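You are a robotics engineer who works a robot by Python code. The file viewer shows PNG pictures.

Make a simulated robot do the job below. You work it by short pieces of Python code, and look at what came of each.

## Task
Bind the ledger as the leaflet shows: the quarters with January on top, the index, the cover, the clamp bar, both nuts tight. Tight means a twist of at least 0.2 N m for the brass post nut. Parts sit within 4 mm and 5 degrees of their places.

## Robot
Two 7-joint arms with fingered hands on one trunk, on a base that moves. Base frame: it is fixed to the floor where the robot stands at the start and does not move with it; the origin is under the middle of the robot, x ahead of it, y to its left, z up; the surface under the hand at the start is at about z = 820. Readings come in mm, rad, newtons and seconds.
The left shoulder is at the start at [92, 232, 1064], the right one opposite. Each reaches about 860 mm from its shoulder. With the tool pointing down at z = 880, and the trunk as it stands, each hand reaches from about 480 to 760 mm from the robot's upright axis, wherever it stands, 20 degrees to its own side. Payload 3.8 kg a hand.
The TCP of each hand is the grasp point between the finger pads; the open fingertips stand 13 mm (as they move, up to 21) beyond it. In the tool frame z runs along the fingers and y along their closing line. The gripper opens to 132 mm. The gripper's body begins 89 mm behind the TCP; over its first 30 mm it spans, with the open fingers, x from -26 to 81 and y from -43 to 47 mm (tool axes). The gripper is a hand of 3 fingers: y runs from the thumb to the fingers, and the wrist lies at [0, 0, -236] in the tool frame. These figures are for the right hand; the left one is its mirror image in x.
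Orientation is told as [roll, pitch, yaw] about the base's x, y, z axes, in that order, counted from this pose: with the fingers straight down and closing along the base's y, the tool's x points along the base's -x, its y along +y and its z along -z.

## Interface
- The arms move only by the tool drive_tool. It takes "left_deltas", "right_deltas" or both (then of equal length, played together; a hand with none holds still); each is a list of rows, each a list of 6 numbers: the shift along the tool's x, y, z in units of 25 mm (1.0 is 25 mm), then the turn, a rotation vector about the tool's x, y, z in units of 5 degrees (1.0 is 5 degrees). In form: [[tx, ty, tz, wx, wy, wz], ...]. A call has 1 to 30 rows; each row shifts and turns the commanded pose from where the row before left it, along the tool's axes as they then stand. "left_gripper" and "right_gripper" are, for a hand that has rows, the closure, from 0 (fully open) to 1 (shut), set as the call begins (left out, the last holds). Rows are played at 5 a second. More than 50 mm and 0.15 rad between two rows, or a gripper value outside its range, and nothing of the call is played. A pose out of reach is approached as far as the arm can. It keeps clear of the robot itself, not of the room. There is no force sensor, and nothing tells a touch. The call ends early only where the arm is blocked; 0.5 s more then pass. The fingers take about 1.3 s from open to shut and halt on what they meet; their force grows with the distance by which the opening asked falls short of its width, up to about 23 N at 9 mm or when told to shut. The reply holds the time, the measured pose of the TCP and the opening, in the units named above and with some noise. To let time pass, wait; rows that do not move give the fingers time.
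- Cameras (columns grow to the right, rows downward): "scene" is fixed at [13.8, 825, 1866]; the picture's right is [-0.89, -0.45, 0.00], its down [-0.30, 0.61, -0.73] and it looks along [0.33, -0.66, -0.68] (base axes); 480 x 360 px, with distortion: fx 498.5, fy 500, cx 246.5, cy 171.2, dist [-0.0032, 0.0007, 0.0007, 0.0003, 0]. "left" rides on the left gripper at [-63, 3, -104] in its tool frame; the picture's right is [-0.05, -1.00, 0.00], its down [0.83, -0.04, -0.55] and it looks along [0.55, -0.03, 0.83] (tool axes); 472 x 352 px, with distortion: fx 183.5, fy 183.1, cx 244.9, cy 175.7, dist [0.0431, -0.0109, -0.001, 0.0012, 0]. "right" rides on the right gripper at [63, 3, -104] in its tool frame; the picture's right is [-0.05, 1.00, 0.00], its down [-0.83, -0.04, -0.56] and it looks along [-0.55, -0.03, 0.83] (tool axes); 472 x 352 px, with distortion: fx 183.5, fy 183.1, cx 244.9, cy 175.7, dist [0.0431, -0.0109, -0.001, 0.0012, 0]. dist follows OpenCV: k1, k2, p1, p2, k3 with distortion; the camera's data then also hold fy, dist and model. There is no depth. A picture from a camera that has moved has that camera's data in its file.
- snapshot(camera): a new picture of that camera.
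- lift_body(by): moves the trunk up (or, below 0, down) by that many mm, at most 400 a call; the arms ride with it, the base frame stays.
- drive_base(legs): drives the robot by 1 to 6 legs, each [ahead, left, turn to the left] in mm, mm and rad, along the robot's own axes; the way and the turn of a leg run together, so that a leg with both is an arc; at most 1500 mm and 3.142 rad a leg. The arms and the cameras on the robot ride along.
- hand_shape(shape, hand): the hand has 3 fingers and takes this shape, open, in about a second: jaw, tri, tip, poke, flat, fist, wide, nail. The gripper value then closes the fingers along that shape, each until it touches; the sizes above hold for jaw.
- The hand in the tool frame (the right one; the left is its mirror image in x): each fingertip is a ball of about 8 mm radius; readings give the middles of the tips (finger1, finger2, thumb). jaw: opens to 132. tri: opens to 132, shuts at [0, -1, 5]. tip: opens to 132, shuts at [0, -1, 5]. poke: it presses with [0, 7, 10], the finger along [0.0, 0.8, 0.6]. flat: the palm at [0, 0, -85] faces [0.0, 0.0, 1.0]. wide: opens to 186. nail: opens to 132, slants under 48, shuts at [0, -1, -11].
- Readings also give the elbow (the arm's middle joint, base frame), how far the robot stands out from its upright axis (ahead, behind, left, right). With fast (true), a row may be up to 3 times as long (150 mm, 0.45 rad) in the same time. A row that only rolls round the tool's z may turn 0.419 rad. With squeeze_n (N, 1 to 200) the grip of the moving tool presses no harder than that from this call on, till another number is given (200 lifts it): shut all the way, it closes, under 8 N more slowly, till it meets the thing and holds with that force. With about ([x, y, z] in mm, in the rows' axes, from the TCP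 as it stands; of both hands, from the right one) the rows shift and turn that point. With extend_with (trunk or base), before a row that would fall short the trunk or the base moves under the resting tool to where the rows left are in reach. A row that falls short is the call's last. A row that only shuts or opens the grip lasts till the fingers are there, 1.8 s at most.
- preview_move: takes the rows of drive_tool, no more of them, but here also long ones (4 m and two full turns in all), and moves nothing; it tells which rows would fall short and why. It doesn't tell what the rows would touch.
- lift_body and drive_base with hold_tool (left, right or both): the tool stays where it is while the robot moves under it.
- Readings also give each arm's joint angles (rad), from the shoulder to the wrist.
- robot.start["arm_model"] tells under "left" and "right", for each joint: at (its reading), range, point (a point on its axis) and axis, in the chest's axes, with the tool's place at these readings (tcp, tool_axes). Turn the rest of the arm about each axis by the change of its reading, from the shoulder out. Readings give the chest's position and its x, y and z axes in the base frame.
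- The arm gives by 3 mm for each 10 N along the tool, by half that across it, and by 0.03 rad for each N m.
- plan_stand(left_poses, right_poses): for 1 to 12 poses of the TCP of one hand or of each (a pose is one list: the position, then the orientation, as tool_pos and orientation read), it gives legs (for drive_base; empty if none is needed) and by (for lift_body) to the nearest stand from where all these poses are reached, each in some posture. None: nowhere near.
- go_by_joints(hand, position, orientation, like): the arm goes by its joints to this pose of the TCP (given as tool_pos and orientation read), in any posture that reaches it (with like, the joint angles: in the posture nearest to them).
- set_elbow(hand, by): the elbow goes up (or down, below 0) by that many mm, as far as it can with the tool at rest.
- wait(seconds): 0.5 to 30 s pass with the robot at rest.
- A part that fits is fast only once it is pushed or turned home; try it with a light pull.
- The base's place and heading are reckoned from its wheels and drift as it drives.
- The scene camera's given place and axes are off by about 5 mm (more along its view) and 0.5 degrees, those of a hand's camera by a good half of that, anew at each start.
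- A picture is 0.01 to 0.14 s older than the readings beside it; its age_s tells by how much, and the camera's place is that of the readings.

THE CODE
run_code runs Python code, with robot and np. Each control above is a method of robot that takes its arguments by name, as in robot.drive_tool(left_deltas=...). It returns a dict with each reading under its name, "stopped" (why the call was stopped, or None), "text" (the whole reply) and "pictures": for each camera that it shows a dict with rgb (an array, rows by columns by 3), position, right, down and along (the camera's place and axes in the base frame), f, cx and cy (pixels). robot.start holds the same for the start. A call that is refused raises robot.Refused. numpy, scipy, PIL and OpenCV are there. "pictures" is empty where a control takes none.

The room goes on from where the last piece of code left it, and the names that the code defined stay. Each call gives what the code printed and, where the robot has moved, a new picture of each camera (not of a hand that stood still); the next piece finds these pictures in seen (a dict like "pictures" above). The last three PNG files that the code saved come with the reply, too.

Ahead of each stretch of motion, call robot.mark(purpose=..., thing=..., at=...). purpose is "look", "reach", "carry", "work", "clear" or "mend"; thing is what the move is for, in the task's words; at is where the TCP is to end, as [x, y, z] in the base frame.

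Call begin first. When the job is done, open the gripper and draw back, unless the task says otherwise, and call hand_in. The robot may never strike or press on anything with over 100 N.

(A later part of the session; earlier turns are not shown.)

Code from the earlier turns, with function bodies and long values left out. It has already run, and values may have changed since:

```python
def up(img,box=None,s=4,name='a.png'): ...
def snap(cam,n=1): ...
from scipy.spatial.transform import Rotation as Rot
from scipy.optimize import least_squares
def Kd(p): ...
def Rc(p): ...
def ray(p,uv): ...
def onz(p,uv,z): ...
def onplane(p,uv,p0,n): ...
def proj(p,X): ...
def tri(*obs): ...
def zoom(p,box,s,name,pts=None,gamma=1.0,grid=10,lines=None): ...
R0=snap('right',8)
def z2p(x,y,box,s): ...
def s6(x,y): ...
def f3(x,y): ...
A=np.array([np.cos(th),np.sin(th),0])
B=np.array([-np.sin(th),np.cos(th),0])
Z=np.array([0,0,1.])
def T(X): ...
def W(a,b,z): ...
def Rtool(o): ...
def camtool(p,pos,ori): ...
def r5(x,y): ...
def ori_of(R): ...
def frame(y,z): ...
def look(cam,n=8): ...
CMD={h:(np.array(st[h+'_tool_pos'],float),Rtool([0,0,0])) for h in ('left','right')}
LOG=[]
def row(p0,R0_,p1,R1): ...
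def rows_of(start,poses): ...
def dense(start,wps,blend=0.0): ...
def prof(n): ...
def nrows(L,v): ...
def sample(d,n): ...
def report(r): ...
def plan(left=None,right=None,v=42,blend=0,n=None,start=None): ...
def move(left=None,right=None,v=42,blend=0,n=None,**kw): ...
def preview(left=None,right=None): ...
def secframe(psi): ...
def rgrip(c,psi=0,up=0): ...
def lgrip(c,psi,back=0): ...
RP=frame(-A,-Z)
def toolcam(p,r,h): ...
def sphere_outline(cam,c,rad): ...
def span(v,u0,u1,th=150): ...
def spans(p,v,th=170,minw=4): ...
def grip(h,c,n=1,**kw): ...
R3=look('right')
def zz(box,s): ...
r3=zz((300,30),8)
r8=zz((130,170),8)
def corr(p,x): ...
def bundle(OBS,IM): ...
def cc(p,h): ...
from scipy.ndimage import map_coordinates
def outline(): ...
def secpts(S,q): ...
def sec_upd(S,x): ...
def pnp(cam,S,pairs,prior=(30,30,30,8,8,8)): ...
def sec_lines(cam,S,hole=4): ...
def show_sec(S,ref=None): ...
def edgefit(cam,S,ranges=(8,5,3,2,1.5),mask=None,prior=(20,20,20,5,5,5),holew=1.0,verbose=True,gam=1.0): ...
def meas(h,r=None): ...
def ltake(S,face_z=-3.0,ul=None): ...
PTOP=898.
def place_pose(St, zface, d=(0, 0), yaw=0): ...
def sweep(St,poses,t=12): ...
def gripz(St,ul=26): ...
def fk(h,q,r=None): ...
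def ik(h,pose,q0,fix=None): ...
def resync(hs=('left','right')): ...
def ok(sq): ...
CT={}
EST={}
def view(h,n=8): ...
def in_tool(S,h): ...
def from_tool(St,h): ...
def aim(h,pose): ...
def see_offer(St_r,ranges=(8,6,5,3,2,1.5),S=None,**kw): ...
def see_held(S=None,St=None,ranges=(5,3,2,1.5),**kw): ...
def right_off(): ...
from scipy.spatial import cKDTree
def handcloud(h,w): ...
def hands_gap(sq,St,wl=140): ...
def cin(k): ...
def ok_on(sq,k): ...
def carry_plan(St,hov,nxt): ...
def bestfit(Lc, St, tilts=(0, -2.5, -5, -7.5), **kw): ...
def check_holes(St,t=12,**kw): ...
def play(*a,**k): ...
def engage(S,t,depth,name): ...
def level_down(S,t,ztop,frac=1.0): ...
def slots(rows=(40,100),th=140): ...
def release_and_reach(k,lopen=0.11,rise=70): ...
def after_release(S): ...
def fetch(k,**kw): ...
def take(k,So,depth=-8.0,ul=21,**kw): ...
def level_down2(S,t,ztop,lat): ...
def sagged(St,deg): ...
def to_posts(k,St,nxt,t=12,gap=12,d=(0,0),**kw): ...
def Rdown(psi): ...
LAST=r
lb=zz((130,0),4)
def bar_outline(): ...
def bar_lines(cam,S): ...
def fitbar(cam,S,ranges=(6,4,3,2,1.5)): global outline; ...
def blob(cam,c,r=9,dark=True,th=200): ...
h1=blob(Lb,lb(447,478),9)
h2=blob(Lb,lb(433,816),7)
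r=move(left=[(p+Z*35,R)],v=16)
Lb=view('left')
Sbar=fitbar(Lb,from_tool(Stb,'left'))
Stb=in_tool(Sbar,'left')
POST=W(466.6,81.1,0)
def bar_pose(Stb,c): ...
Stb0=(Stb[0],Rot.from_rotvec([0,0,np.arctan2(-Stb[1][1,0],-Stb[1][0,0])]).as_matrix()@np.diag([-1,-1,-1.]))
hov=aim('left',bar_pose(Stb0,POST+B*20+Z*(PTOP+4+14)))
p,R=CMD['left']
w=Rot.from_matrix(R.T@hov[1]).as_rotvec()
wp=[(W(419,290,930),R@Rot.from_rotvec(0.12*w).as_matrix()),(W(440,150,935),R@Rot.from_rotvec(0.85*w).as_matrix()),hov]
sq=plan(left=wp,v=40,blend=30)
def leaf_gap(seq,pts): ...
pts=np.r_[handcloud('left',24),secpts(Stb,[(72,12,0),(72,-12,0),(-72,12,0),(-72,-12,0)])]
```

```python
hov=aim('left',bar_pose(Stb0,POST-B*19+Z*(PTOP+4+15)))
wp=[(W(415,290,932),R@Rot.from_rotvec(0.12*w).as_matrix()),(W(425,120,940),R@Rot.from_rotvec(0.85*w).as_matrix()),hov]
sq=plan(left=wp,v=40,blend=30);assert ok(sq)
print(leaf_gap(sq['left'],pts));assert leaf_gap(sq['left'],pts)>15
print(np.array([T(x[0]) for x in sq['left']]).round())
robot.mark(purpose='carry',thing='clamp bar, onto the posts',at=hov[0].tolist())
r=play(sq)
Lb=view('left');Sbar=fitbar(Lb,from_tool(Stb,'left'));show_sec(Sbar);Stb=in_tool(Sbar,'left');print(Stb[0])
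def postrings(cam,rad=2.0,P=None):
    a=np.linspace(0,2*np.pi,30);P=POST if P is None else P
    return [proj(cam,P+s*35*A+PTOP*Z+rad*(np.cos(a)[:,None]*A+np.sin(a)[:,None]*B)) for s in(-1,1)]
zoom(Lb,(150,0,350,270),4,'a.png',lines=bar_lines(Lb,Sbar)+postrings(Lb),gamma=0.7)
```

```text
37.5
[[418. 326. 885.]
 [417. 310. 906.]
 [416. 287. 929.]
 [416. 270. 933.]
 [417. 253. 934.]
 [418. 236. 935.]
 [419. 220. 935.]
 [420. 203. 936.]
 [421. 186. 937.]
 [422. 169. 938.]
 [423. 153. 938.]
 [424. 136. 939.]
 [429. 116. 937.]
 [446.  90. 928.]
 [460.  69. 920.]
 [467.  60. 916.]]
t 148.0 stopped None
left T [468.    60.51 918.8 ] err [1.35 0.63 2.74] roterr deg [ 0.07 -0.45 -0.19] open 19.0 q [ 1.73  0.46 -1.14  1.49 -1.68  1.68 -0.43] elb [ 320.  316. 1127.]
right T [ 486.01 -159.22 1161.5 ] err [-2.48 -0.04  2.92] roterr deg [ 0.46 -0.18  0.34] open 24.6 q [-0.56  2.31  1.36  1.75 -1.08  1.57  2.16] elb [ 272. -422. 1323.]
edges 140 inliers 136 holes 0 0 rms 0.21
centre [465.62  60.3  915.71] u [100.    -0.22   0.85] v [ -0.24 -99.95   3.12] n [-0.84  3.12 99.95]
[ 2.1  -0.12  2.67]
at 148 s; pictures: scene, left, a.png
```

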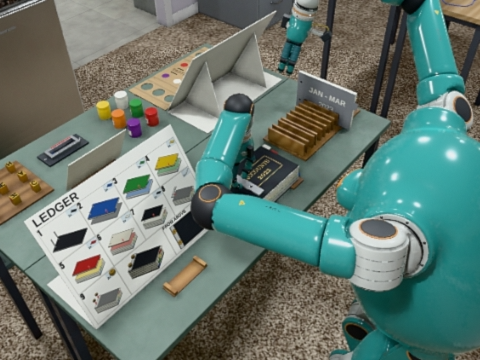

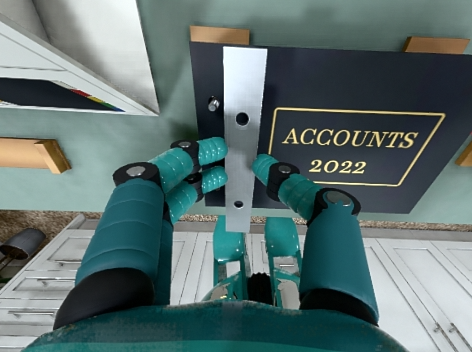

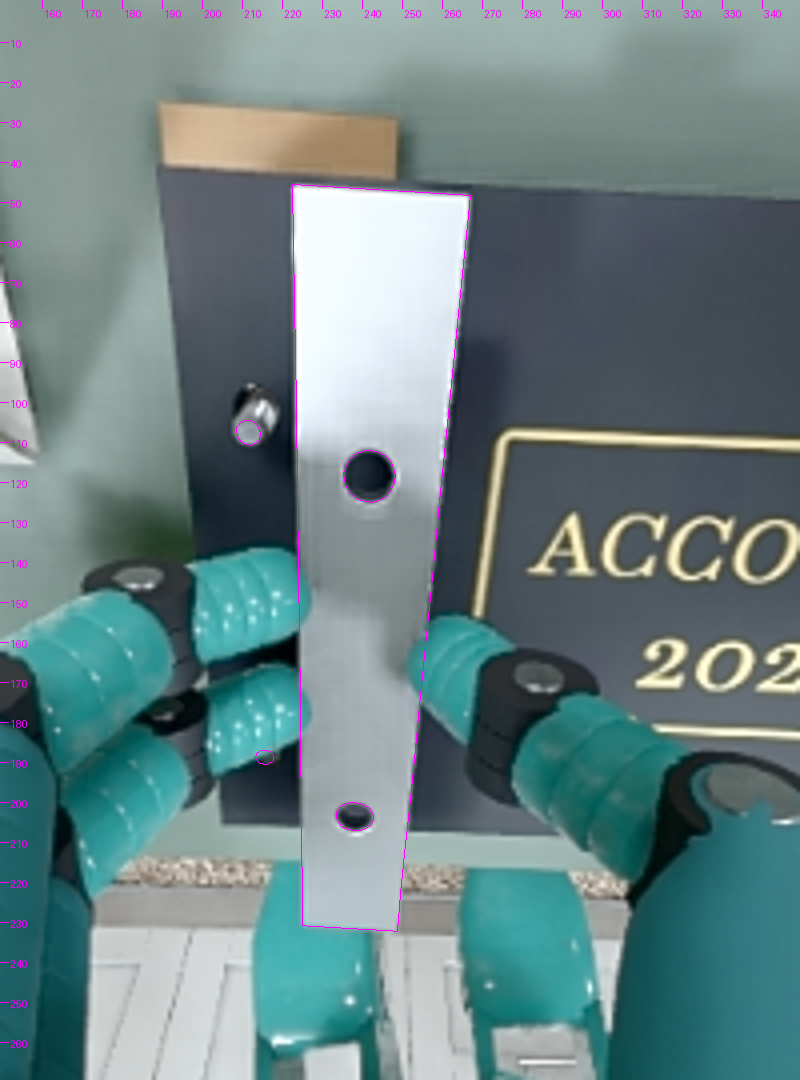

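```python
p,R=CMD['left'];d=(POST-Sbar[0])*np.array([1,1,0])
r=move(left=[(p+d-Z*10.5,R)],v=14)
Lb=view('left');Sbar=fitbar(Lb,from_tool(Stb,'left'));show_sec(Sbar)
zoom(Lb,(220,100,265,140),16,'a.png',lines=bar_lines(Lb,Sbar)+postrings(Lb),gamma=0.7,grid=5);zoom(Lb,(215,185,260,220),16,'b.png',lines=postrings(Lb),gamma=0.7,grid=5)
```

```text
t 149.0 stopped None
left T [468.08  81.66 908.2 ] err [0.45 0.98 2.64] roterr deg [ 0.24 -0.33  0.04] open 19.0 q [ 1.7   0.5  -1.15  1.52 -1.69  1.66 -0.45] elb [ 317.  337. 1122.]
right T [ 486.03 -159.31 1161.5 ] err [-2.46 -0.14  2.92] roterr deg [ 0.46 -0.18  0.34] open 24.6 q [-0.56  2.31  1.36  1.75 -1.08  1.57  2.16] elb [ 272. -422. 1323.]
edges 138 inliers 131 holes 0 0 rms 0.22
centre [465.89  81.87 905.34] u [100.     0.17   0.46] v [  0.16 -99.93   3.84] n [-0.47  3.84 99.93]
at 149 s; pictures: scene, left, a.png, b.png
```

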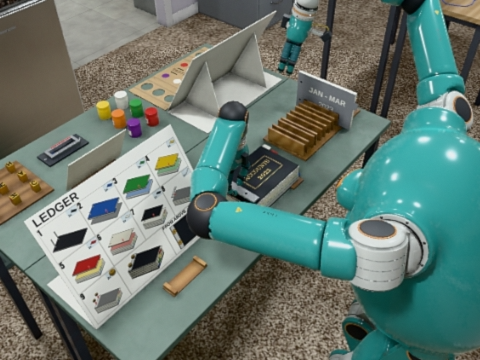

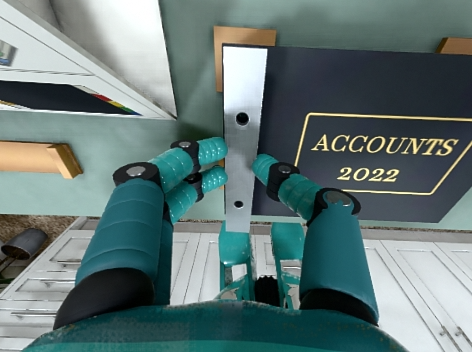

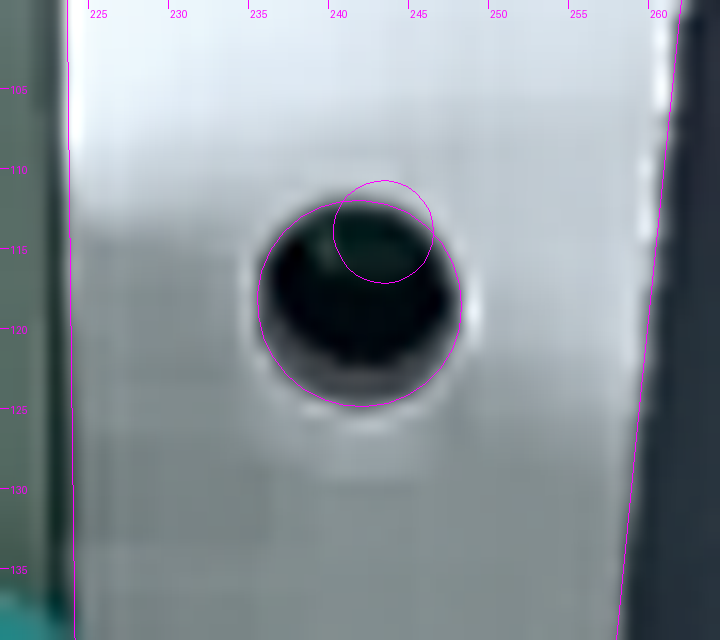

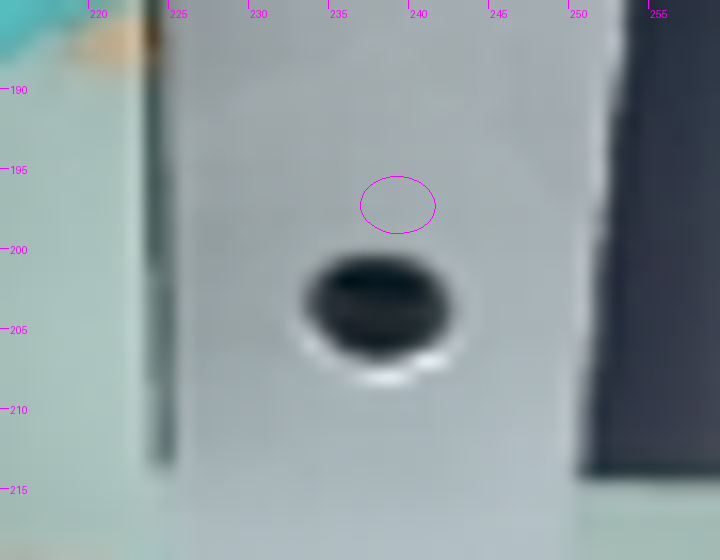

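```python
p,R=CMD['left'];d=W(0.6,-0.7,0)
robot.mark(purpose='carry',thing='clamp bar, down the posts',at=(p+d-Z*10.5).tolist())
r=play({'left':[(p+d-Z*z,R) for z in (2,6,10.5)]})
Lb=view('left');Sbar=fitbar(Lb,from_tool(Stb,'left'));show_sec(Sbar);print(in_tool(Sbar,'left')[0])
zoom(Lb,(200,95,285,220),8,'a.png',lines=postrings(Lb),gamma=0.7,grid=5)
```

```text
t 149.9 stopped None
left T [468.09  79.4  899.6 ] err [-0.14 -0.58  4.54] roterr deg [ 0.36 -0.22  0.03] open 19.0 q [ 1.69  0.5  -1.16  1.51 -1.7   1.65 -0.46] elb [ 314.  333. 1114.]
right T [ 486.11 -159.19 1161.4 ] err [-2.38 -0.02  2.82] roterr deg [ 0.46 -0.18  0.34] open 24.6 q [-0.56  2.31  1.36  1.75 -1.08  1.57  2.16] elb [ 272. -422. 1323.]
edges 139 inliers 136 holes 0 0 rms 0.18
centre [465.97  79.78 896.59] u [100.     0.09   0.38] v [  0.08 -99.97   2.53] n [-0.38  2.53 99.97]
[ 2.05 -0.11  2.71]
at 150 s; pictures: scene, left, a.png
```

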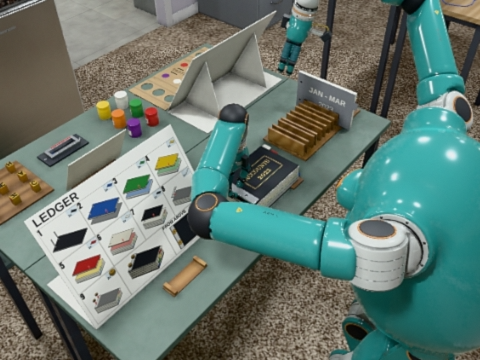

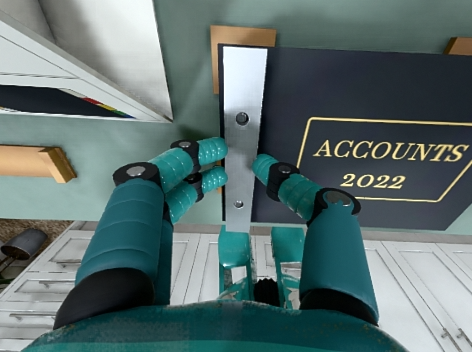

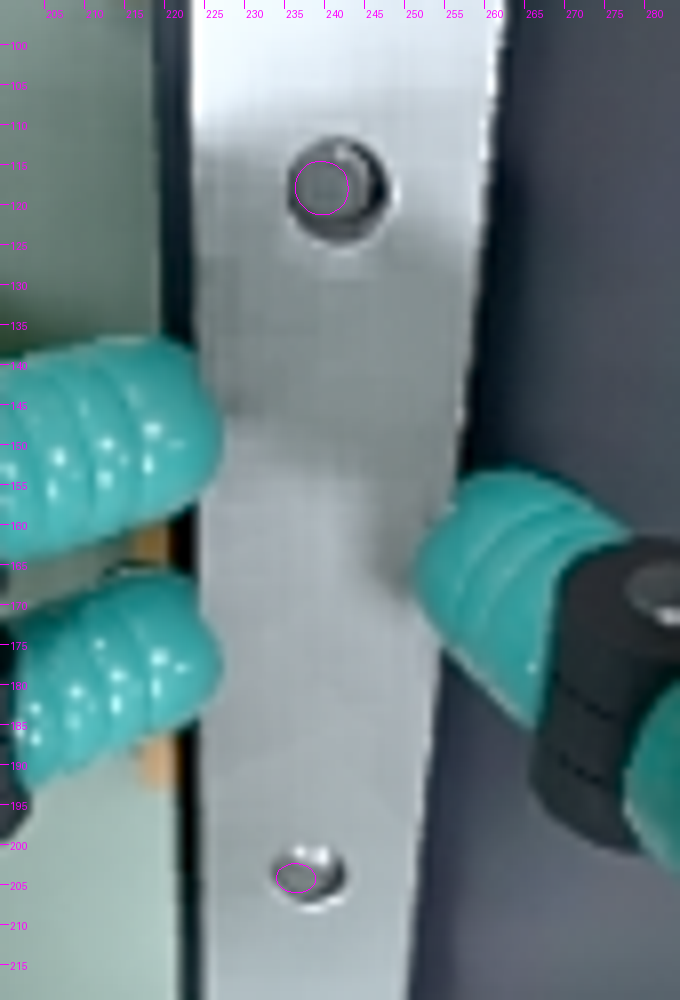

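```python
p,R=CMD['left'];p=p+B*0.9-Z*2
play({'left':[(p,R)]},quiet=True);print(T(meas('left')[0]))
robot.mark(purpose='clear',thing='clamp bar',at=(p+Z*45).tolist())
grip('left',0.72,quiet=True)
r=move(left=[(p+Z*45,R)],v=22)
Lb=view('left');Sbar=fitbar(Lb,(POST+Z*889,np.array([A,-B,Z]).T));show_sec(Sbar)
zoom(Lb,(180,30,330,220),5,'a.png',lines=bar_lines(Lb,Sbar)+postrings(Lb),gamma=0.8)
```

```text
[468.65  80.97 898.9 ]
t 153.0 stopped None
left T [468.97  83.61 940.6 ] err [0.74 2.73 2.54] roterr deg [ 0.13 -0.33  0.04] open 37.3 q [ 1.74  0.52 -1.12  1.52 -1.64  1.71 -0.45] elb [ 316.  341. 1136.]
right T [ 486.01 -159.22 1161.6 ] err [-2.48 -0.04  3.02] roterr deg [ 0.46 -0.18  0.34] open 24.6 q [-0.56  2.31  1.36  1.75 -1.08  1.57  2.16] elb [ 272. -422. 1323.]
edges 145 inliers 139 holes 0 0 rms 0.18
centre [467.07  82.18 889.14] u [99.99 -0.73  1.38] v [ -0.78 -99.93   3.64] n [-1.35  3.65 99.92]
at 153 s; pictures: scene, left, a.png
```

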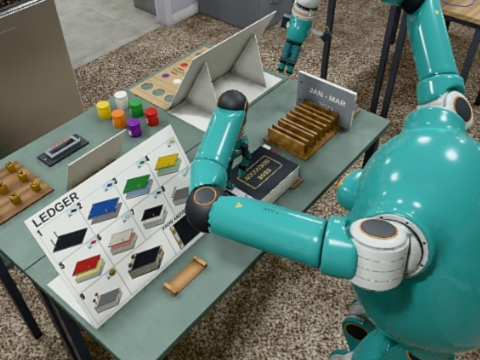

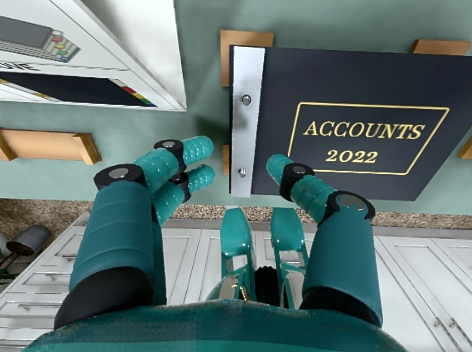

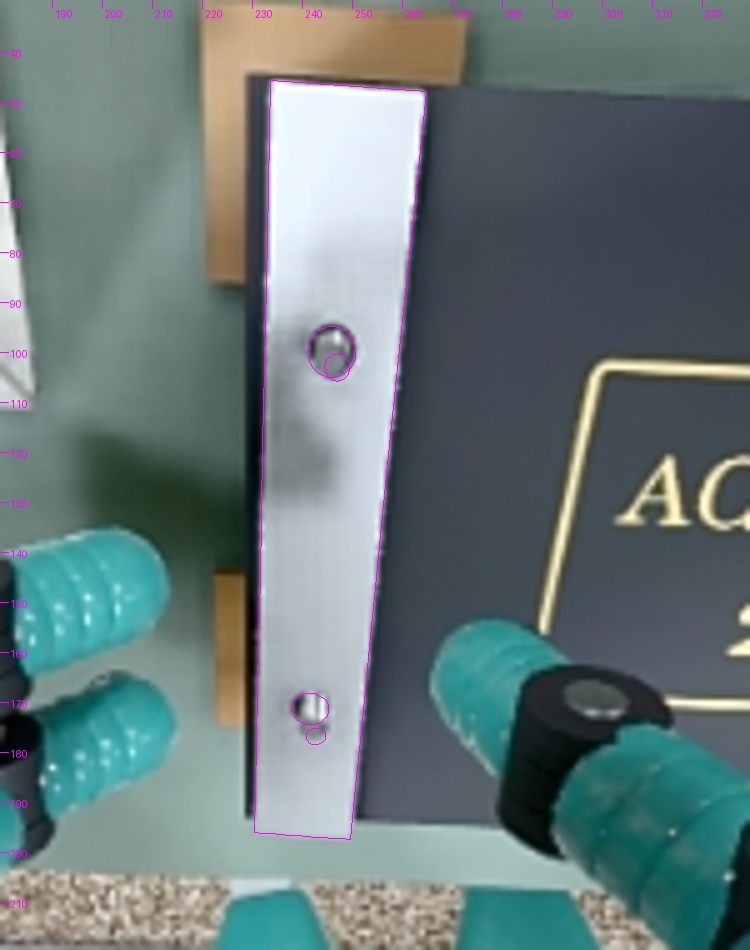

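```python
q0=np.array(LAST['right_joint angles'])
def simj(q0,q1,n=11):
    for t in np.linspace(0,1,n):
        p,R,pts,_=fk('right',q0+t*(q1-q0));print(round(t,1),'tcp',T(p).round(),'z',T(R[:,2]),'wrist',T(pts[5]).round(),'elbow',T(pts[3]).round())
for psi in (90,):
    q,e=ik('right',(W(666,-73,900),Rdown(psi)),np.array([1.7,0.75,-1.3,0.95,-1.6,1.44,2.3-np.radians(psi)]),(0,1.75));print(psi,q,e);simj(q0,q)
for nm,p in dict(nut1=W(666,-73,833),nut2=W(703,-140,833),far=W(501.5,81,905),near=W(431.5,81,905)).items():
    q,e=ik('right',(p,Rdown(180)),np.array([1.75,0.6,-1.2,1.3,-1.6,1.5,-0.3]),(0,1.75));print(nm,q,round(e,1),T(fk('right',q)[2][3]).round())
```

```text
90 [ 1.75  0.81 -1.39  0.98 -1.48  1.48  0.76] 0.0001066743928709156
0.0 tcp [ 485. -160. 1160.] z [ 0.19  0.1  -0.98] wrist [ 441. -183. 1391.] elbow [ 273. -420. 1320.]
0.1 tcp [ 519. -248. 1177.] z [ 0.27  0.11 -0.96] wrist [ 455. -274. 1403.] elbow [ 239. -458. 1308.]
0.2 tcp [ 538. -329. 1168.] z [ 0.31  0.16 -0.94] wrist [ 464. -366. 1390.] elbow [ 216. -491. 1278.]
0.3 tcp [ 552. -387. 1131.] z [ 0.32  0.23 -0.92] wrist [ 477. -441. 1348.] elbow [ 210. -513. 1235.]
0.4 tcp [ 568. -410. 1071.] z [ 0.28  0.31 -0.91] wrist [ 502. -484. 1285.] elbow [ 222. -520. 1187.]
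0.5 tcp [ 588. -392. 1004.] z [ 0.21  0.4  -0.89] wrist [ 539. -486. 1215.] elbow [ 250. -511. 1142.]
0.6 tcp [ 608. -339.  944.] z [ 0.1   0.45 -0.89] wrist [ 584. -446. 1153.] elbow [ 291. -485. 1109.]
0.7 tcp [ 625. -266.  901.] z [-0.01  0.44 -0.9 ] wrist [ 627. -370. 1113.] elbow [ 337. -442. 1092.]
0.8 tcp [ 637. -188.  878.] z [-0.09  0.36 -0.93] wrist [ 657. -273. 1097.] elbow [ 381. -387. 1096.]
0.9 tcp [ 648. -122.  877.] z [-0.09  0.2  -0.97] wrist [ 671. -170. 1107.] elbow [ 414. -323. 1120.]
1.0 tcp [666. -73. 900.] z [-0. -0. -1.] wrist [ 666.  -73. 1136.] elbow [ 431. -256. 1160.]
nut1 [ 1.75  0.76 -1.63  0.93 -1.33  1.28 -0.84] 0.0 [ 433. -242. 1148.]
nut2 [ 1.75  0.76 -1.75  0.68 -1.17  1.28 -1.11] 0.0 [ 432. -243. 1144.]
far [ 1.75  0.66 -1.28  1.51 -1.59  1.55 -0.13] 0.0 [ 433. -210. 1148.]
near [ 1.75  0.69 -1.29  1.77 -1.59  1.54  0.11] 0.0 [ 434. -218. 1151.]
at 153 s; pictures: none, as the robot has not moved
```

```python
park=(W(400,255,935),RP)
sq=plan(left=[(W(425,130,950),CMD['left'][1]@Rot.from_rotvec([0,0,-0.45]).as_matrix()),park],v=42,blend=30);assert ok(sq);print(leaf_gap(sq['left'],handcloud('left',38)))
robot.mark(purpose='clear',thing='clamp bar',at=park[0].tolist())
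r=play(sq)
tp=W(590,-110,1075);Rt=Rdown(285)
q,e=ik('right',(tp,Rt),np.array([1.9,0.8,-1.3,1.2,-1.5,1.7,-2.6]),(0,1.95));print(q,e);simj(q0,q)
```

```text
49.3
t 156.3 stopped None
left T [401.57 256.52 938.8 ] err [1.57 1.52 3.8 ] roterr deg [-0.17 -0.4  -0.04] open 37.3 q [ 1.51  1.04 -0.99  1.96 -1.59  1.7   1.  ] elb [ 212.  491. 1136.]
right T [ 486.01 -159.22 1161.5 ] err [-2.48 -0.04  2.92] roterr deg [ 0.46 -0.18  0.34] open 24.6 q [-0.56  2.31  1.36  1.75 -1.08  1.57  2.16] elb [ 272. -422. 1323.]
[ 1.95  1.12 -1.25  1.39 -1.35  1.78 -2.44] 0.00026598731698681757
0.0 tcp [ 485. -160. 1160.] z [ 0.19  0.1  -0.98] wrist [ 441. -183. 1391.] elbow [ 273. -419. 1320.]
0.1 tcp [ 504. -231. 1181.] z [ 0.26  0.08 -0.96] wrist [ 442. -251. 1408.] elbow [ 240. -451. 1316.]
0.2 tcp [ 512. -295. 1184.] z [ 0.29  0.1  -0.95] wrist [ 444. -319. 1409.] elbow [ 218. -479. 1296.]
0.3 tcp [ 518. -339. 1168.] z [ 0.29  0.16 -0.94] wrist [ 451. -378. 1391.] elbow [ 210. -501. 1265.]
0.4 tcp [ 528. -358. 1138.] z [ 0.25  0.24 -0.94] wrist [ 469. -415. 1359.] elbow [ 218. -512. 1229.]
0.5 tcp [ 542. -348. 1102.] z [ 0.19  0.31 -0.93] wrist [ 497. -423. 1322.] elbow [ 241. -510. 1195.]
0.6 tcp [ 559. -313. 1071.] z [ 0.11  0.36 -0.93] wrist [ 533. -399. 1290.] elbow [ 276. -495. 1172.]
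0.7 tcp [ 573. -261. 1052.] z [ 0.02  0.36 -0.93] wrist [ 568. -347. 1272.] elbow [ 316. -467. 1164.]
0.8 tcp [ 582. -203. 1046.] z [-0.04  0.3  -0.95] wrist [ 592. -274. 1271.] elbow [ 355. -427. 1174.]
0.9 tcp [ 587. -150. 1053.] z [-0.06  0.17 -0.98] wrist [ 600. -191. 1286.] elbow [ 385. -381. 1201.]
1.0 tcp [ 590. -110. 1075.] z [ 0.  0. -1.] wrist [ 590. -110. 1311.] elbow [ 400. -331. 1244.]
at 156 s; pictures: scene, left
```

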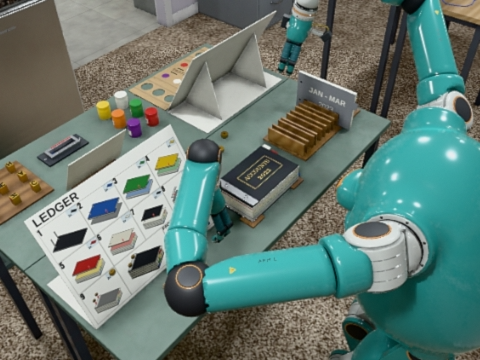

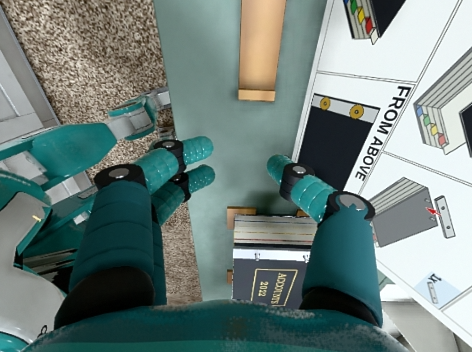

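```python
robot.mark(purpose='reach',thing='first brass post nut',at=tp.tolist())
try:
    r=robot.go_by_joints(hand='right',position=tp.tolist(),orientation=ori_of(Rt).tolist(),like=q.tolist());LAST=r;LOG.append(r);print(r['text']);CMD['right']=(tp,Rt);EST['right']=meas('right');report(r)
except robot.Refused as ex: print('refused',ex)
Lp=view('left');zoom(Lp,(210,190,340,310),8,'a.png',gamma=0.8,lines=postrings(Lp)+bar_lines(Lp,(POST+Z*889,np.array([A,-B,Z]).T))[:4])
```

```text
time_s: 162.4
left_tool_pos: [448.7, 160.1, 938.4]
left_orientation: [-0.007, 0.001, 1.343]
left_opening: 37.3
left_shape: jaw
left_fingertips: [[-12.2, 26.7, 4.7], [12.3, 27.0, 5.1], [0.4, -28.3, 4.5]]
left_joint angles: [1.513, 1.045, -0.988, 1.957, -1.59, 1.703, 1.0]
left_elbow: [321.7, 428.4, 1134.8]
right_tool_pos: [549.9, -238.8, 1075.1]
right_orientation: [-0.001, 0.0, -1.533]
right_opening: 24.6
right_shape: jaw
right_fingertips: [[12.6, 18.9, 4.3], [-12.2, 20.2, 5.7], [-0.2, -20.9, 3.4]]
right_joint angles: [1.918, 1.112, -1.199, 1.391, -1.372, 1.801, -2.438]
right_elbow: [319.0, -412.6, 1234.9]
trunk travel left (down, up): [-440.0, 42.0]
robot x, y, heading: [-1.6, 1.6, 0.001]
stands out: [610.0, 280.0, 495.0, 480.0]
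chest position: [14.0, -0.1, 1143.9]
chest axes: [[0.9556, 0.0, -0.2947], [0.0, 1.0, 0.0001], [0.2947, -0.0001, 0.9556]]
t 162.4 stopped None
left T [401.63 256.23 938.4 ] err [1.63 1.23 3.4 ] roterr deg [-0.06 -0.4  -0.15] open 37.3 q [ 1.51  1.04 -0.99  1.96 -1.59  1.7   1.  ] elb [ 218.  489. 1135.]
right T [ 589.33 -110.01 1075.1 ] err [-0.67 -0.01  0.1 ] roterr deg [-0.01  0.06  0.07] open 24.6 q [ 1.92  1.11 -1.2   1.39 -1.37  1.8  -2.44] elb [ 403. -331. 1235.]
at 162 s; pictures: scene, right, a.png
```

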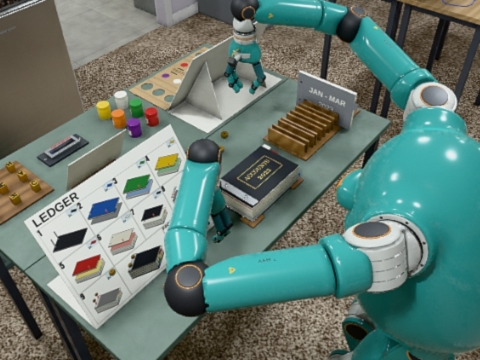

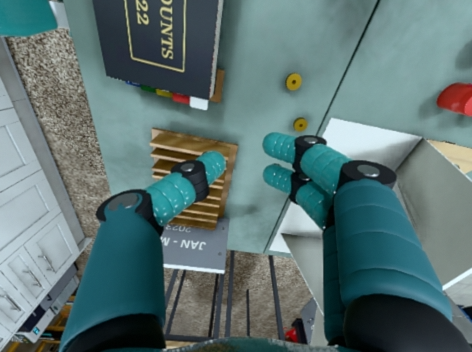

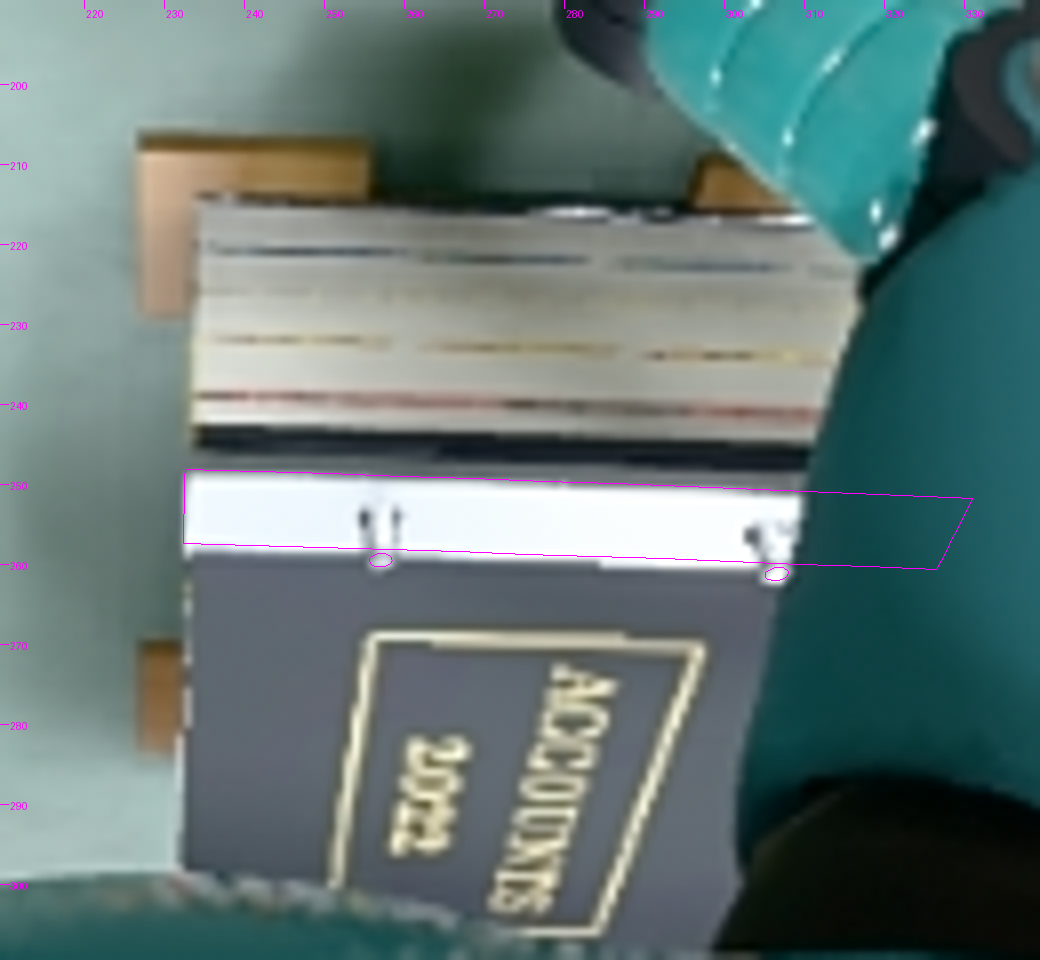

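```python
Rn=view('right');R3c=cc(R3,'right')
def darkspot(cam,c,r=3):
    x,y=int(round(c[0])),int(round(c[1]));a=cam['f64'][y-r:y+r+1,x-r:x+r+1,:2].mean(2)
    w=np.clip(np.percentile(a,60)-a,0,None);yy,xx=np.mgrid[-r:r+1,-r:r+1];w*=(xx**2+yy**2<=r*r+1);return np.array([x+(w*xx).sum()/w.sum(),y+(w*yy).sum()/w.sum()])
n1=darkspot(Rn,(294.5,82));n2=darkspot(Rn,(300.5,125));print(n1,n2)
N1,e1=tri((Rn,n1),(R3c,r3(442,824)),(cc(R0,'right'),r8(1195,428)));N2,e2=tri((Rn,n2),(R3c,r3(178,942)),(cc(R0,'right'),r8(970,484)));print(T(N1),e1,T(N2),e2)
Rt=Rdown(285);hv=(np.r_[N1[:2],866],Rt)
sq=plan(right=[(hv[0]+Z*40,Rt),hv],v=40,blend=25);assert ok({'right':sq['right']+[(hv[0]-Z*32,Rt)]})
robot.mark(purpose='reach',thing='first brass post nut',at=hv[0].tolist())
r=play(sq,rg=0.66)
Rn1=view('right');zoom(Rn1,(170,70,330,220),6,'a.png',pts=proj(Rn1,[N1,N2]))
```

```text
[293.43  81.65] [300.49 125.06]
[665.05 -74.94 836.88] [0.2, 0.1, 0.2] [ 703.73 -140.21  836.37] [0.2, 0.4, 0.3]
t 164.4 stopped None
left T [401.54 256.21 938.7 ] err [1.54 1.21 3.7 ] roterr deg [-0.06 -0.4  -0.15] open 37.3 q [ 1.51  1.04 -0.99  1.96 -1.59  1.7   1.  ] elb [ 218.  489. 1135.]
right T [666.57 -75.9  866.2 ] err [ 1.52 -0.97  0.2 ] roterr deg [-0.01  0.06  0.07] open 45.0 q [ 1.66  0.79 -1.3   0.98 -1.57  1.47 -2.65] elb [ 432. -258. 1132.]
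at 164 s; pictures: scene, right, a.png
```

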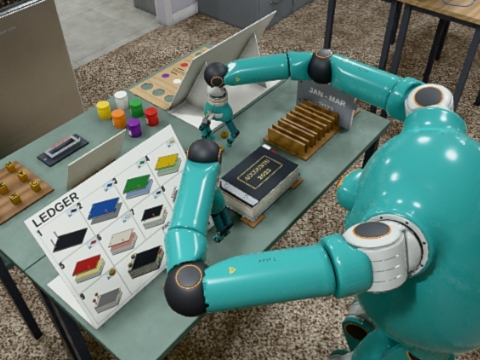

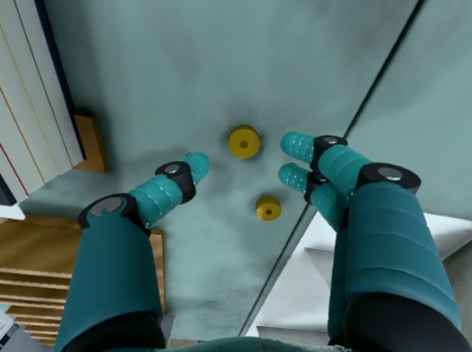

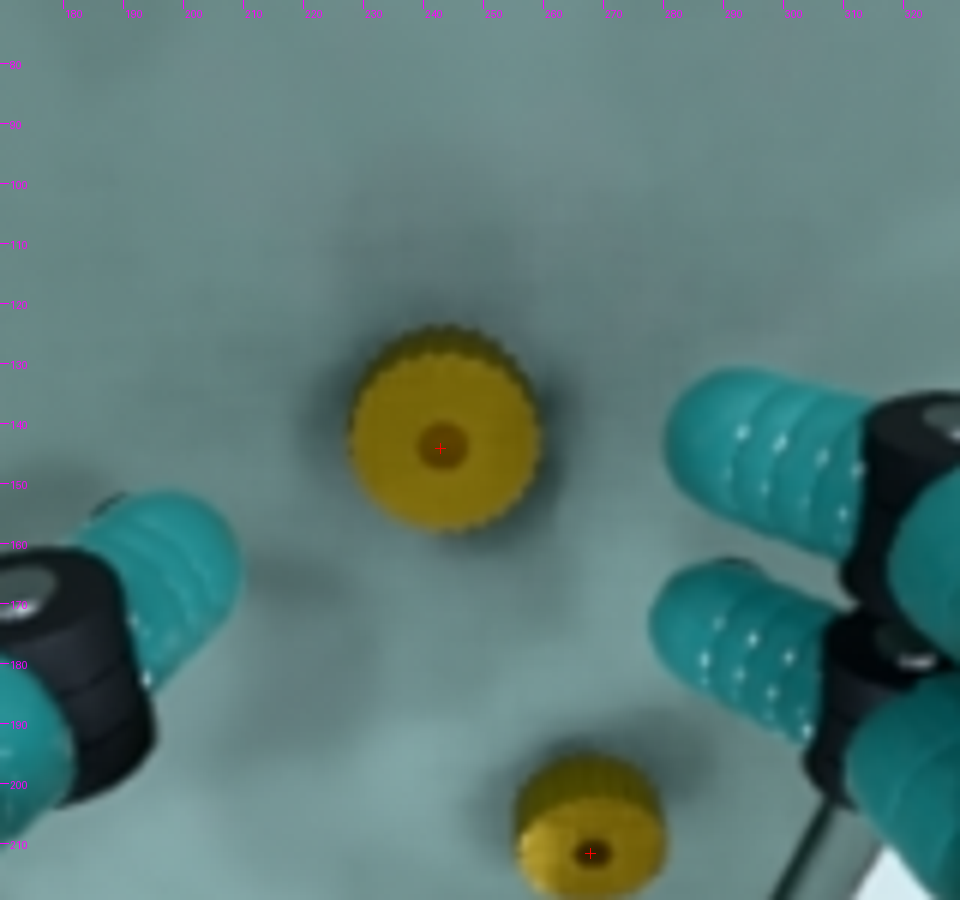

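```python
rn=zz((170,70),6)
c=onz(Rn1,rn(443,446),836.5);print(T(c),T(tri((Rn1,rn(443,446)),(Rn,n1))[0]))
print('dia',np.linalg.norm(onz(Rn1,rn(349,443),836.5)-onz(Rn1,rn(542,440),836.5)),'hole',np.linalg.norm(onz(Rn1,rn(417,446),836.5)-onz(Rn1,rn(468,446),836.5)))
e=onz(Rn1,rn(443,350),836.5);print('rad',np.linalg.norm(e-c),'bottom',T(onplane(Rn1,rn(443,324),e,(e-c)/np.linalg.norm(e-c))))
N1=c;N2=0.5*(N2+onz(Rn1,rn(593,854),836.5));print(T(N2))
g=aim('right',(np.r_[N1[:2],836.0]-1.7*Rt[:,1],Rt))
robot.mark(purpose='reach',thing='first brass post nut',at=g[0].tolist())
r=move(right=[g],v=14,rg=0.70)
def nutfit(cam,St0,rad=12.2):
    # centre of the nut's top face in the tool frame, from the rim and the bore
    p,R=EST['right'];a=np.linspace(0,2*np.pi,40);out=[]
    for rr,z in((rad,0),(3.2,0),(rad,15)): out.append(proj(cam,p+(St0+np.c_[rr*np.cos(a),rr*np.sin(a),0*a+z])@R.T))
    return out
Rn2=view('right');p,R=EST['right'];Nt=R.T@(N1-p);print(Nt,LAST['right_fingertips'])
zoom(Rn2,(190,120,310,215),8,'a.png',lines=nutfit(Rn2,Nt))
```

```text
[665.32 -74.68 836.5 ] [665.29 -74.89 835.9 ]
dia 24.55005138688353 hole 6.504135180923442
rad 12.48661972601505 bottom [662.71 -62.46 826.62]
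[ 703.93 -140.15  836.44]
t 165.5 stopped None
left T [401.51 256.31 938.5 ] err [1.51 1.31 3.5 ] roterr deg [-0.06 -0.4  -0.15] open 37.3 q [ 1.51  1.04 -0.99  1.96 -1.59  1.7   1.  ] elb [ 218.  489. 1135.]
right T [664.32 -74.57 835.2 ] err [ 1.79 -0.66 -0.86] roterr deg [-0.    0.22  0.21] open 41.0 q [ 1.61  0.77 -1.31  0.96 -1.58  1.42 -2.65] elb [ 425. -253. 1117.]
[-0.08  1.42 -1.06] [[12.1, 27.0, 5.4], [-11.7, 27.4, 5.3], [0.1, -29.1, 4.1]]
at 166 s; pictures: scene, right, a.png
```

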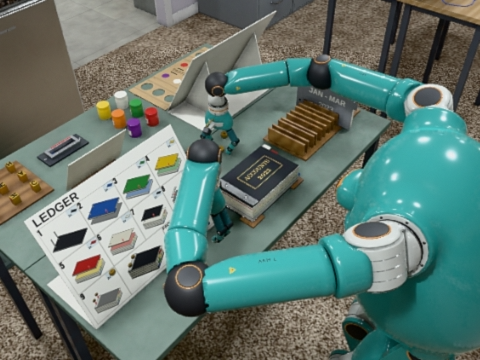

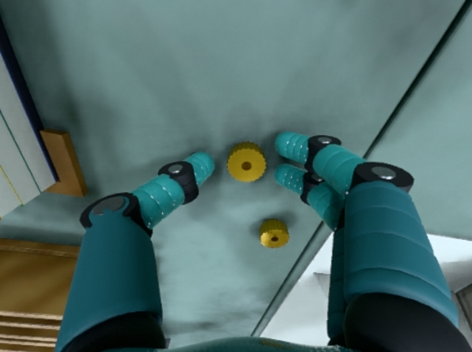

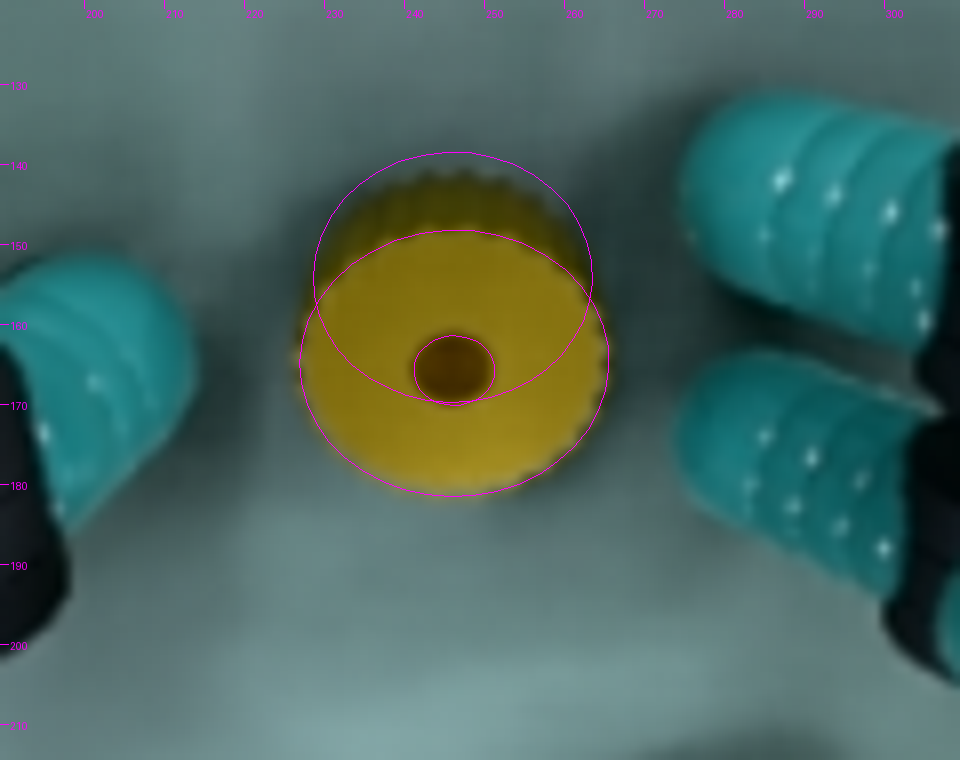

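```python
r=grip('right',1.0);print(r['right_fingertips'])
p,R=CMD['right']
robot.mark(purpose='carry',thing='first brass post nut',at=(p+Z*40).tolist())
r=move(right=[(p+Z*40,R)],v=18);print(r['right_fingertips'])
def fitnut(cam,N0,rad=12.25):
    # fit the rim of the top face and the bore; N0 in the tool frame
    c,M=CT['right'];tc=dict(cam);tc['position']=c;tc['right'],tc['down'],tc['along']=M.T
    img=cam['f64'];a=np.linspace(0,2*np.pi,48,endpoint=False);N=np.array(N0,float)
    for rg in (4,2.5,2):
        Q=[];U=[];Nn=[]
        for rr in (rad,3.25):
            for t in a:
                q=np.array([rr*np.cos(t),rr*np.sin(t),0]);u=proj(tc,[N+q,N+q*1.02,N+q+0.2*np.array([-np.sin(t),np.cos(t),0])]);tt=u[2]-u[0];tt/=np.linalg.norm(tt);n=np.array([tt[1],-tt[0]])
                d=np.arange(-rg-1,rg+1.01,.25);xy=u[0]+d[:,None]*n
                pr=np.stack([map_coordinates(img[...,k],[xy[:,1],xy[:,0]],order=1) for k in range(3)],1);g=np.linalg.norm(pr[8:]-pr[:-8],axis=1);k=g.argmax()
                if g[k]>12 and 0<k<len(g)-1: Q.append(q);U.append(u[0]+n*d[4+k]);Nn.append(n)
        Q,U,Nn=map(np.array,(Q,U,Nn));s=least_squares(lambda x:np.r_[((proj(tc,x+Q)-U)*Nn).sum(1)/0.3,(x[2]-N0[2])/1.0],N,loss='cauchy');N=s.x
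    print('nut in tool',N,'pts',len(Q),(np.abs(s.fun)<2).sum());return N
print(fitnut(Rn2,Nt))
Rn3=view('right');Nt=fitnut(Rn3,Nt)
zoom(Rn3,(190,120,310,215),8,'a.png',lines=nutfit(Rn3,Nt))
```

```text
t 167.4 stopped None
left T [401.51 256.31 938.6 ] err [1.51 1.31 3.6 ] roterr deg [-0.06 -0.4  -0.15] open 37.3 q [ 1.51  1.04 -0.99  1.96 -1.59  1.7   1.  ] elb [ 218.  489. 1135.]
right T [664.48 -74.84 835.6 ] err [ 1.96 -0.93 -0.46] roterr deg [0.03 0.11 0.21] open 17.8 q [ 1.61  0.77 -1.31  0.96 -1.58  1.42 -2.65] elb [ 425. -253. 1117.]
[[12.1, 15.4, 4.8], [-12.0, 15.6, 5.1], [-0.3, -16.9, 2.6]]
t 168.7 stopped None
left T [401.51 256.31 938.4 ] err [1.51 1.31 3.4 ] roterr deg [-0.06 -0.4  -0.15] open 37.3 q [ 1.51  1.04 -0.99  1.96 -1.59  1.7   1.  ] elb [ 218.  489. 1135.]
right T [664.1  -75.44 876.8 ] err [ 1.58 -1.53  0.74] roterr deg [0.03 0.11 0.21] open 17.7 q [ 1.67  0.81 -1.29  1.   -1.56  1.48 -2.63] elb [ 431. -264. 1136.]
[[12.1, 15.4, 4.8], [-12.0, 15.6, 5.1], [0.3, -16.6, 3.9]]
nut in tool [-0.77  1.27  0.49] pts 96 95
[-0.77  1.27  0.49]
nut in tool [-0.83  1.97  1.51] pts 94 84
at 169 s; pictures: scene, right, a.png
```

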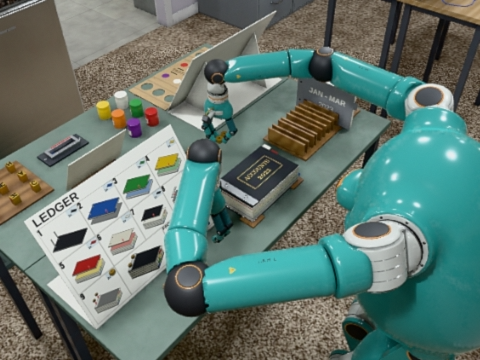

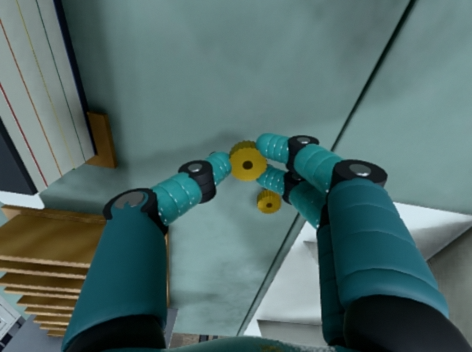

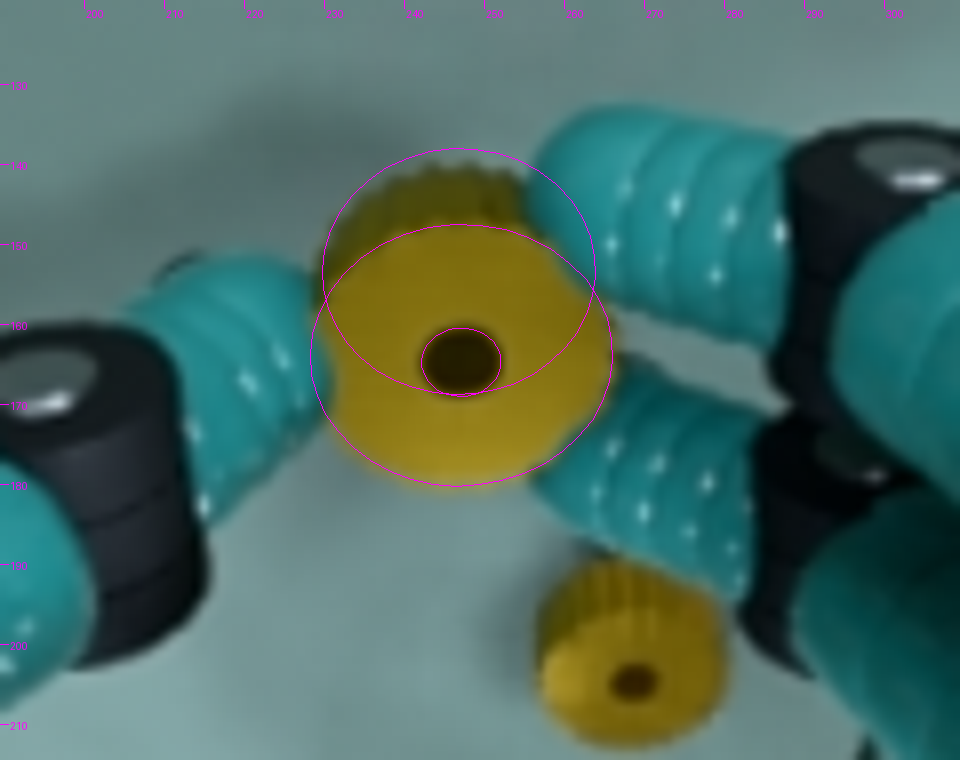

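```python
Nt=np.array([0.0,1.95,0.1]);PF=POST+35*A;PN=POST-35*A
def nut_pose(P,ztop,psi,Nt,dx=0):
    R=Rdown(psi);return (np.r_[P[:2],ztop]-R@Nt-dx*R[:,0],R)
qn=np.array(LAST['right_joint angles'])
for psi in (325,330,335):
    q,e=ik('right',nut_pose(PF,915,psi,Nt),qn,(0,1.7));print(psi,q)
hv=aim('right',nut_pose(PF,PTOP+16+9,330,Nt,22))
p,R=CMD['right']
sq=plan(right=[(W(640,-52,935),Rdown(292)),hv],v=36,blend=30)
stroke=[nut_pose(PF,910,psi,Nt) for psi in (330,250,170,90,15)]
print(ok({'right':sq['right']+stroke}),leaf_gap(sq['right'],handcloud('right',20)),leaf_gap([nut_pose(PF,903,psi,Nt) for psi in range(0,360,5)],handcloud('right',36)))
Lp_=CMD['left'][0]+handcloud('left',38)@CMD['left'][1].T;kt=cKDTree(Lp_)
print(min(kt.query(p_+handcloud('right',36)@R_.T)[0].min() for P_ in (PF,PN) for p_,R_ in [nut_pose(P_,903,psi,Nt) for psi in range(0,360,10)]))
```

```text
325 [ 1.7   0.65 -1.17  1.52 -1.64  1.64 -2.66]
330 [ 1.7   0.65 -1.17  1.52 -1.64  1.64 -2.75]
335 [ 1.7   0.65 -1.17  1.52 -1.64  1.64 -2.83]
True 28.2 13.4
43.63951924805297
at 169 s; pictures: scene
```

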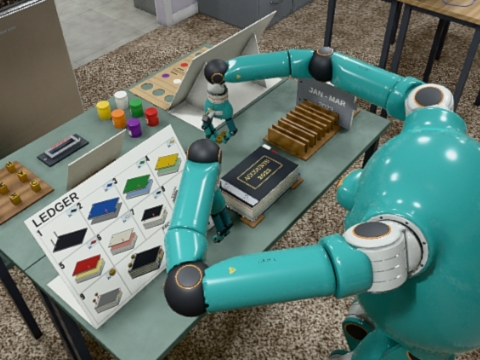

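```python
robot.mark(purpose='carry',thing='first brass post nut, to the far post',at=hv[0].tolist())
r=play(sq)
Rp=view('right');Lp=view('left');print(fitnut(Rp,Nt))
zoom(Rp,(190,70,310,200),8,'a.png',lines=postrings(Rp)+bar_lines(Rp,(POST+Z*889,np.array([A,-B,Z]).T)),gamma=0.8)
zoom(Lp,(230,210,350,310),9,'b.png',gamma=0.8,lines=postrings(Lp))
```

```text
t 171.1 stopped None
left T [401.54 256.21 938.6 ] err [1.54 1.21 3.6 ] roterr deg [-0.06 -0.4  -0.15] open 37.3 q [ 1.51  1.04 -0.99  1.96 -1.59  1.7   1.  ] elb [ 218.  489. 1135.]
right T [519.63  71.61 923.1 ] err [0.97 1.29 1.  ] roterr deg [-0.21  0.14  0.04] open 17.7 q [ 1.79  0.69 -1.3   1.47 -1.54  1.55 -2.81] elb [ 434. -216. 1166.]
nut in tool [-0.38  1.87  1.03] pts 92 81
[-0.38  1.87  1.03]
at 171 s; pictures: scene, right, a.png, b.png
```

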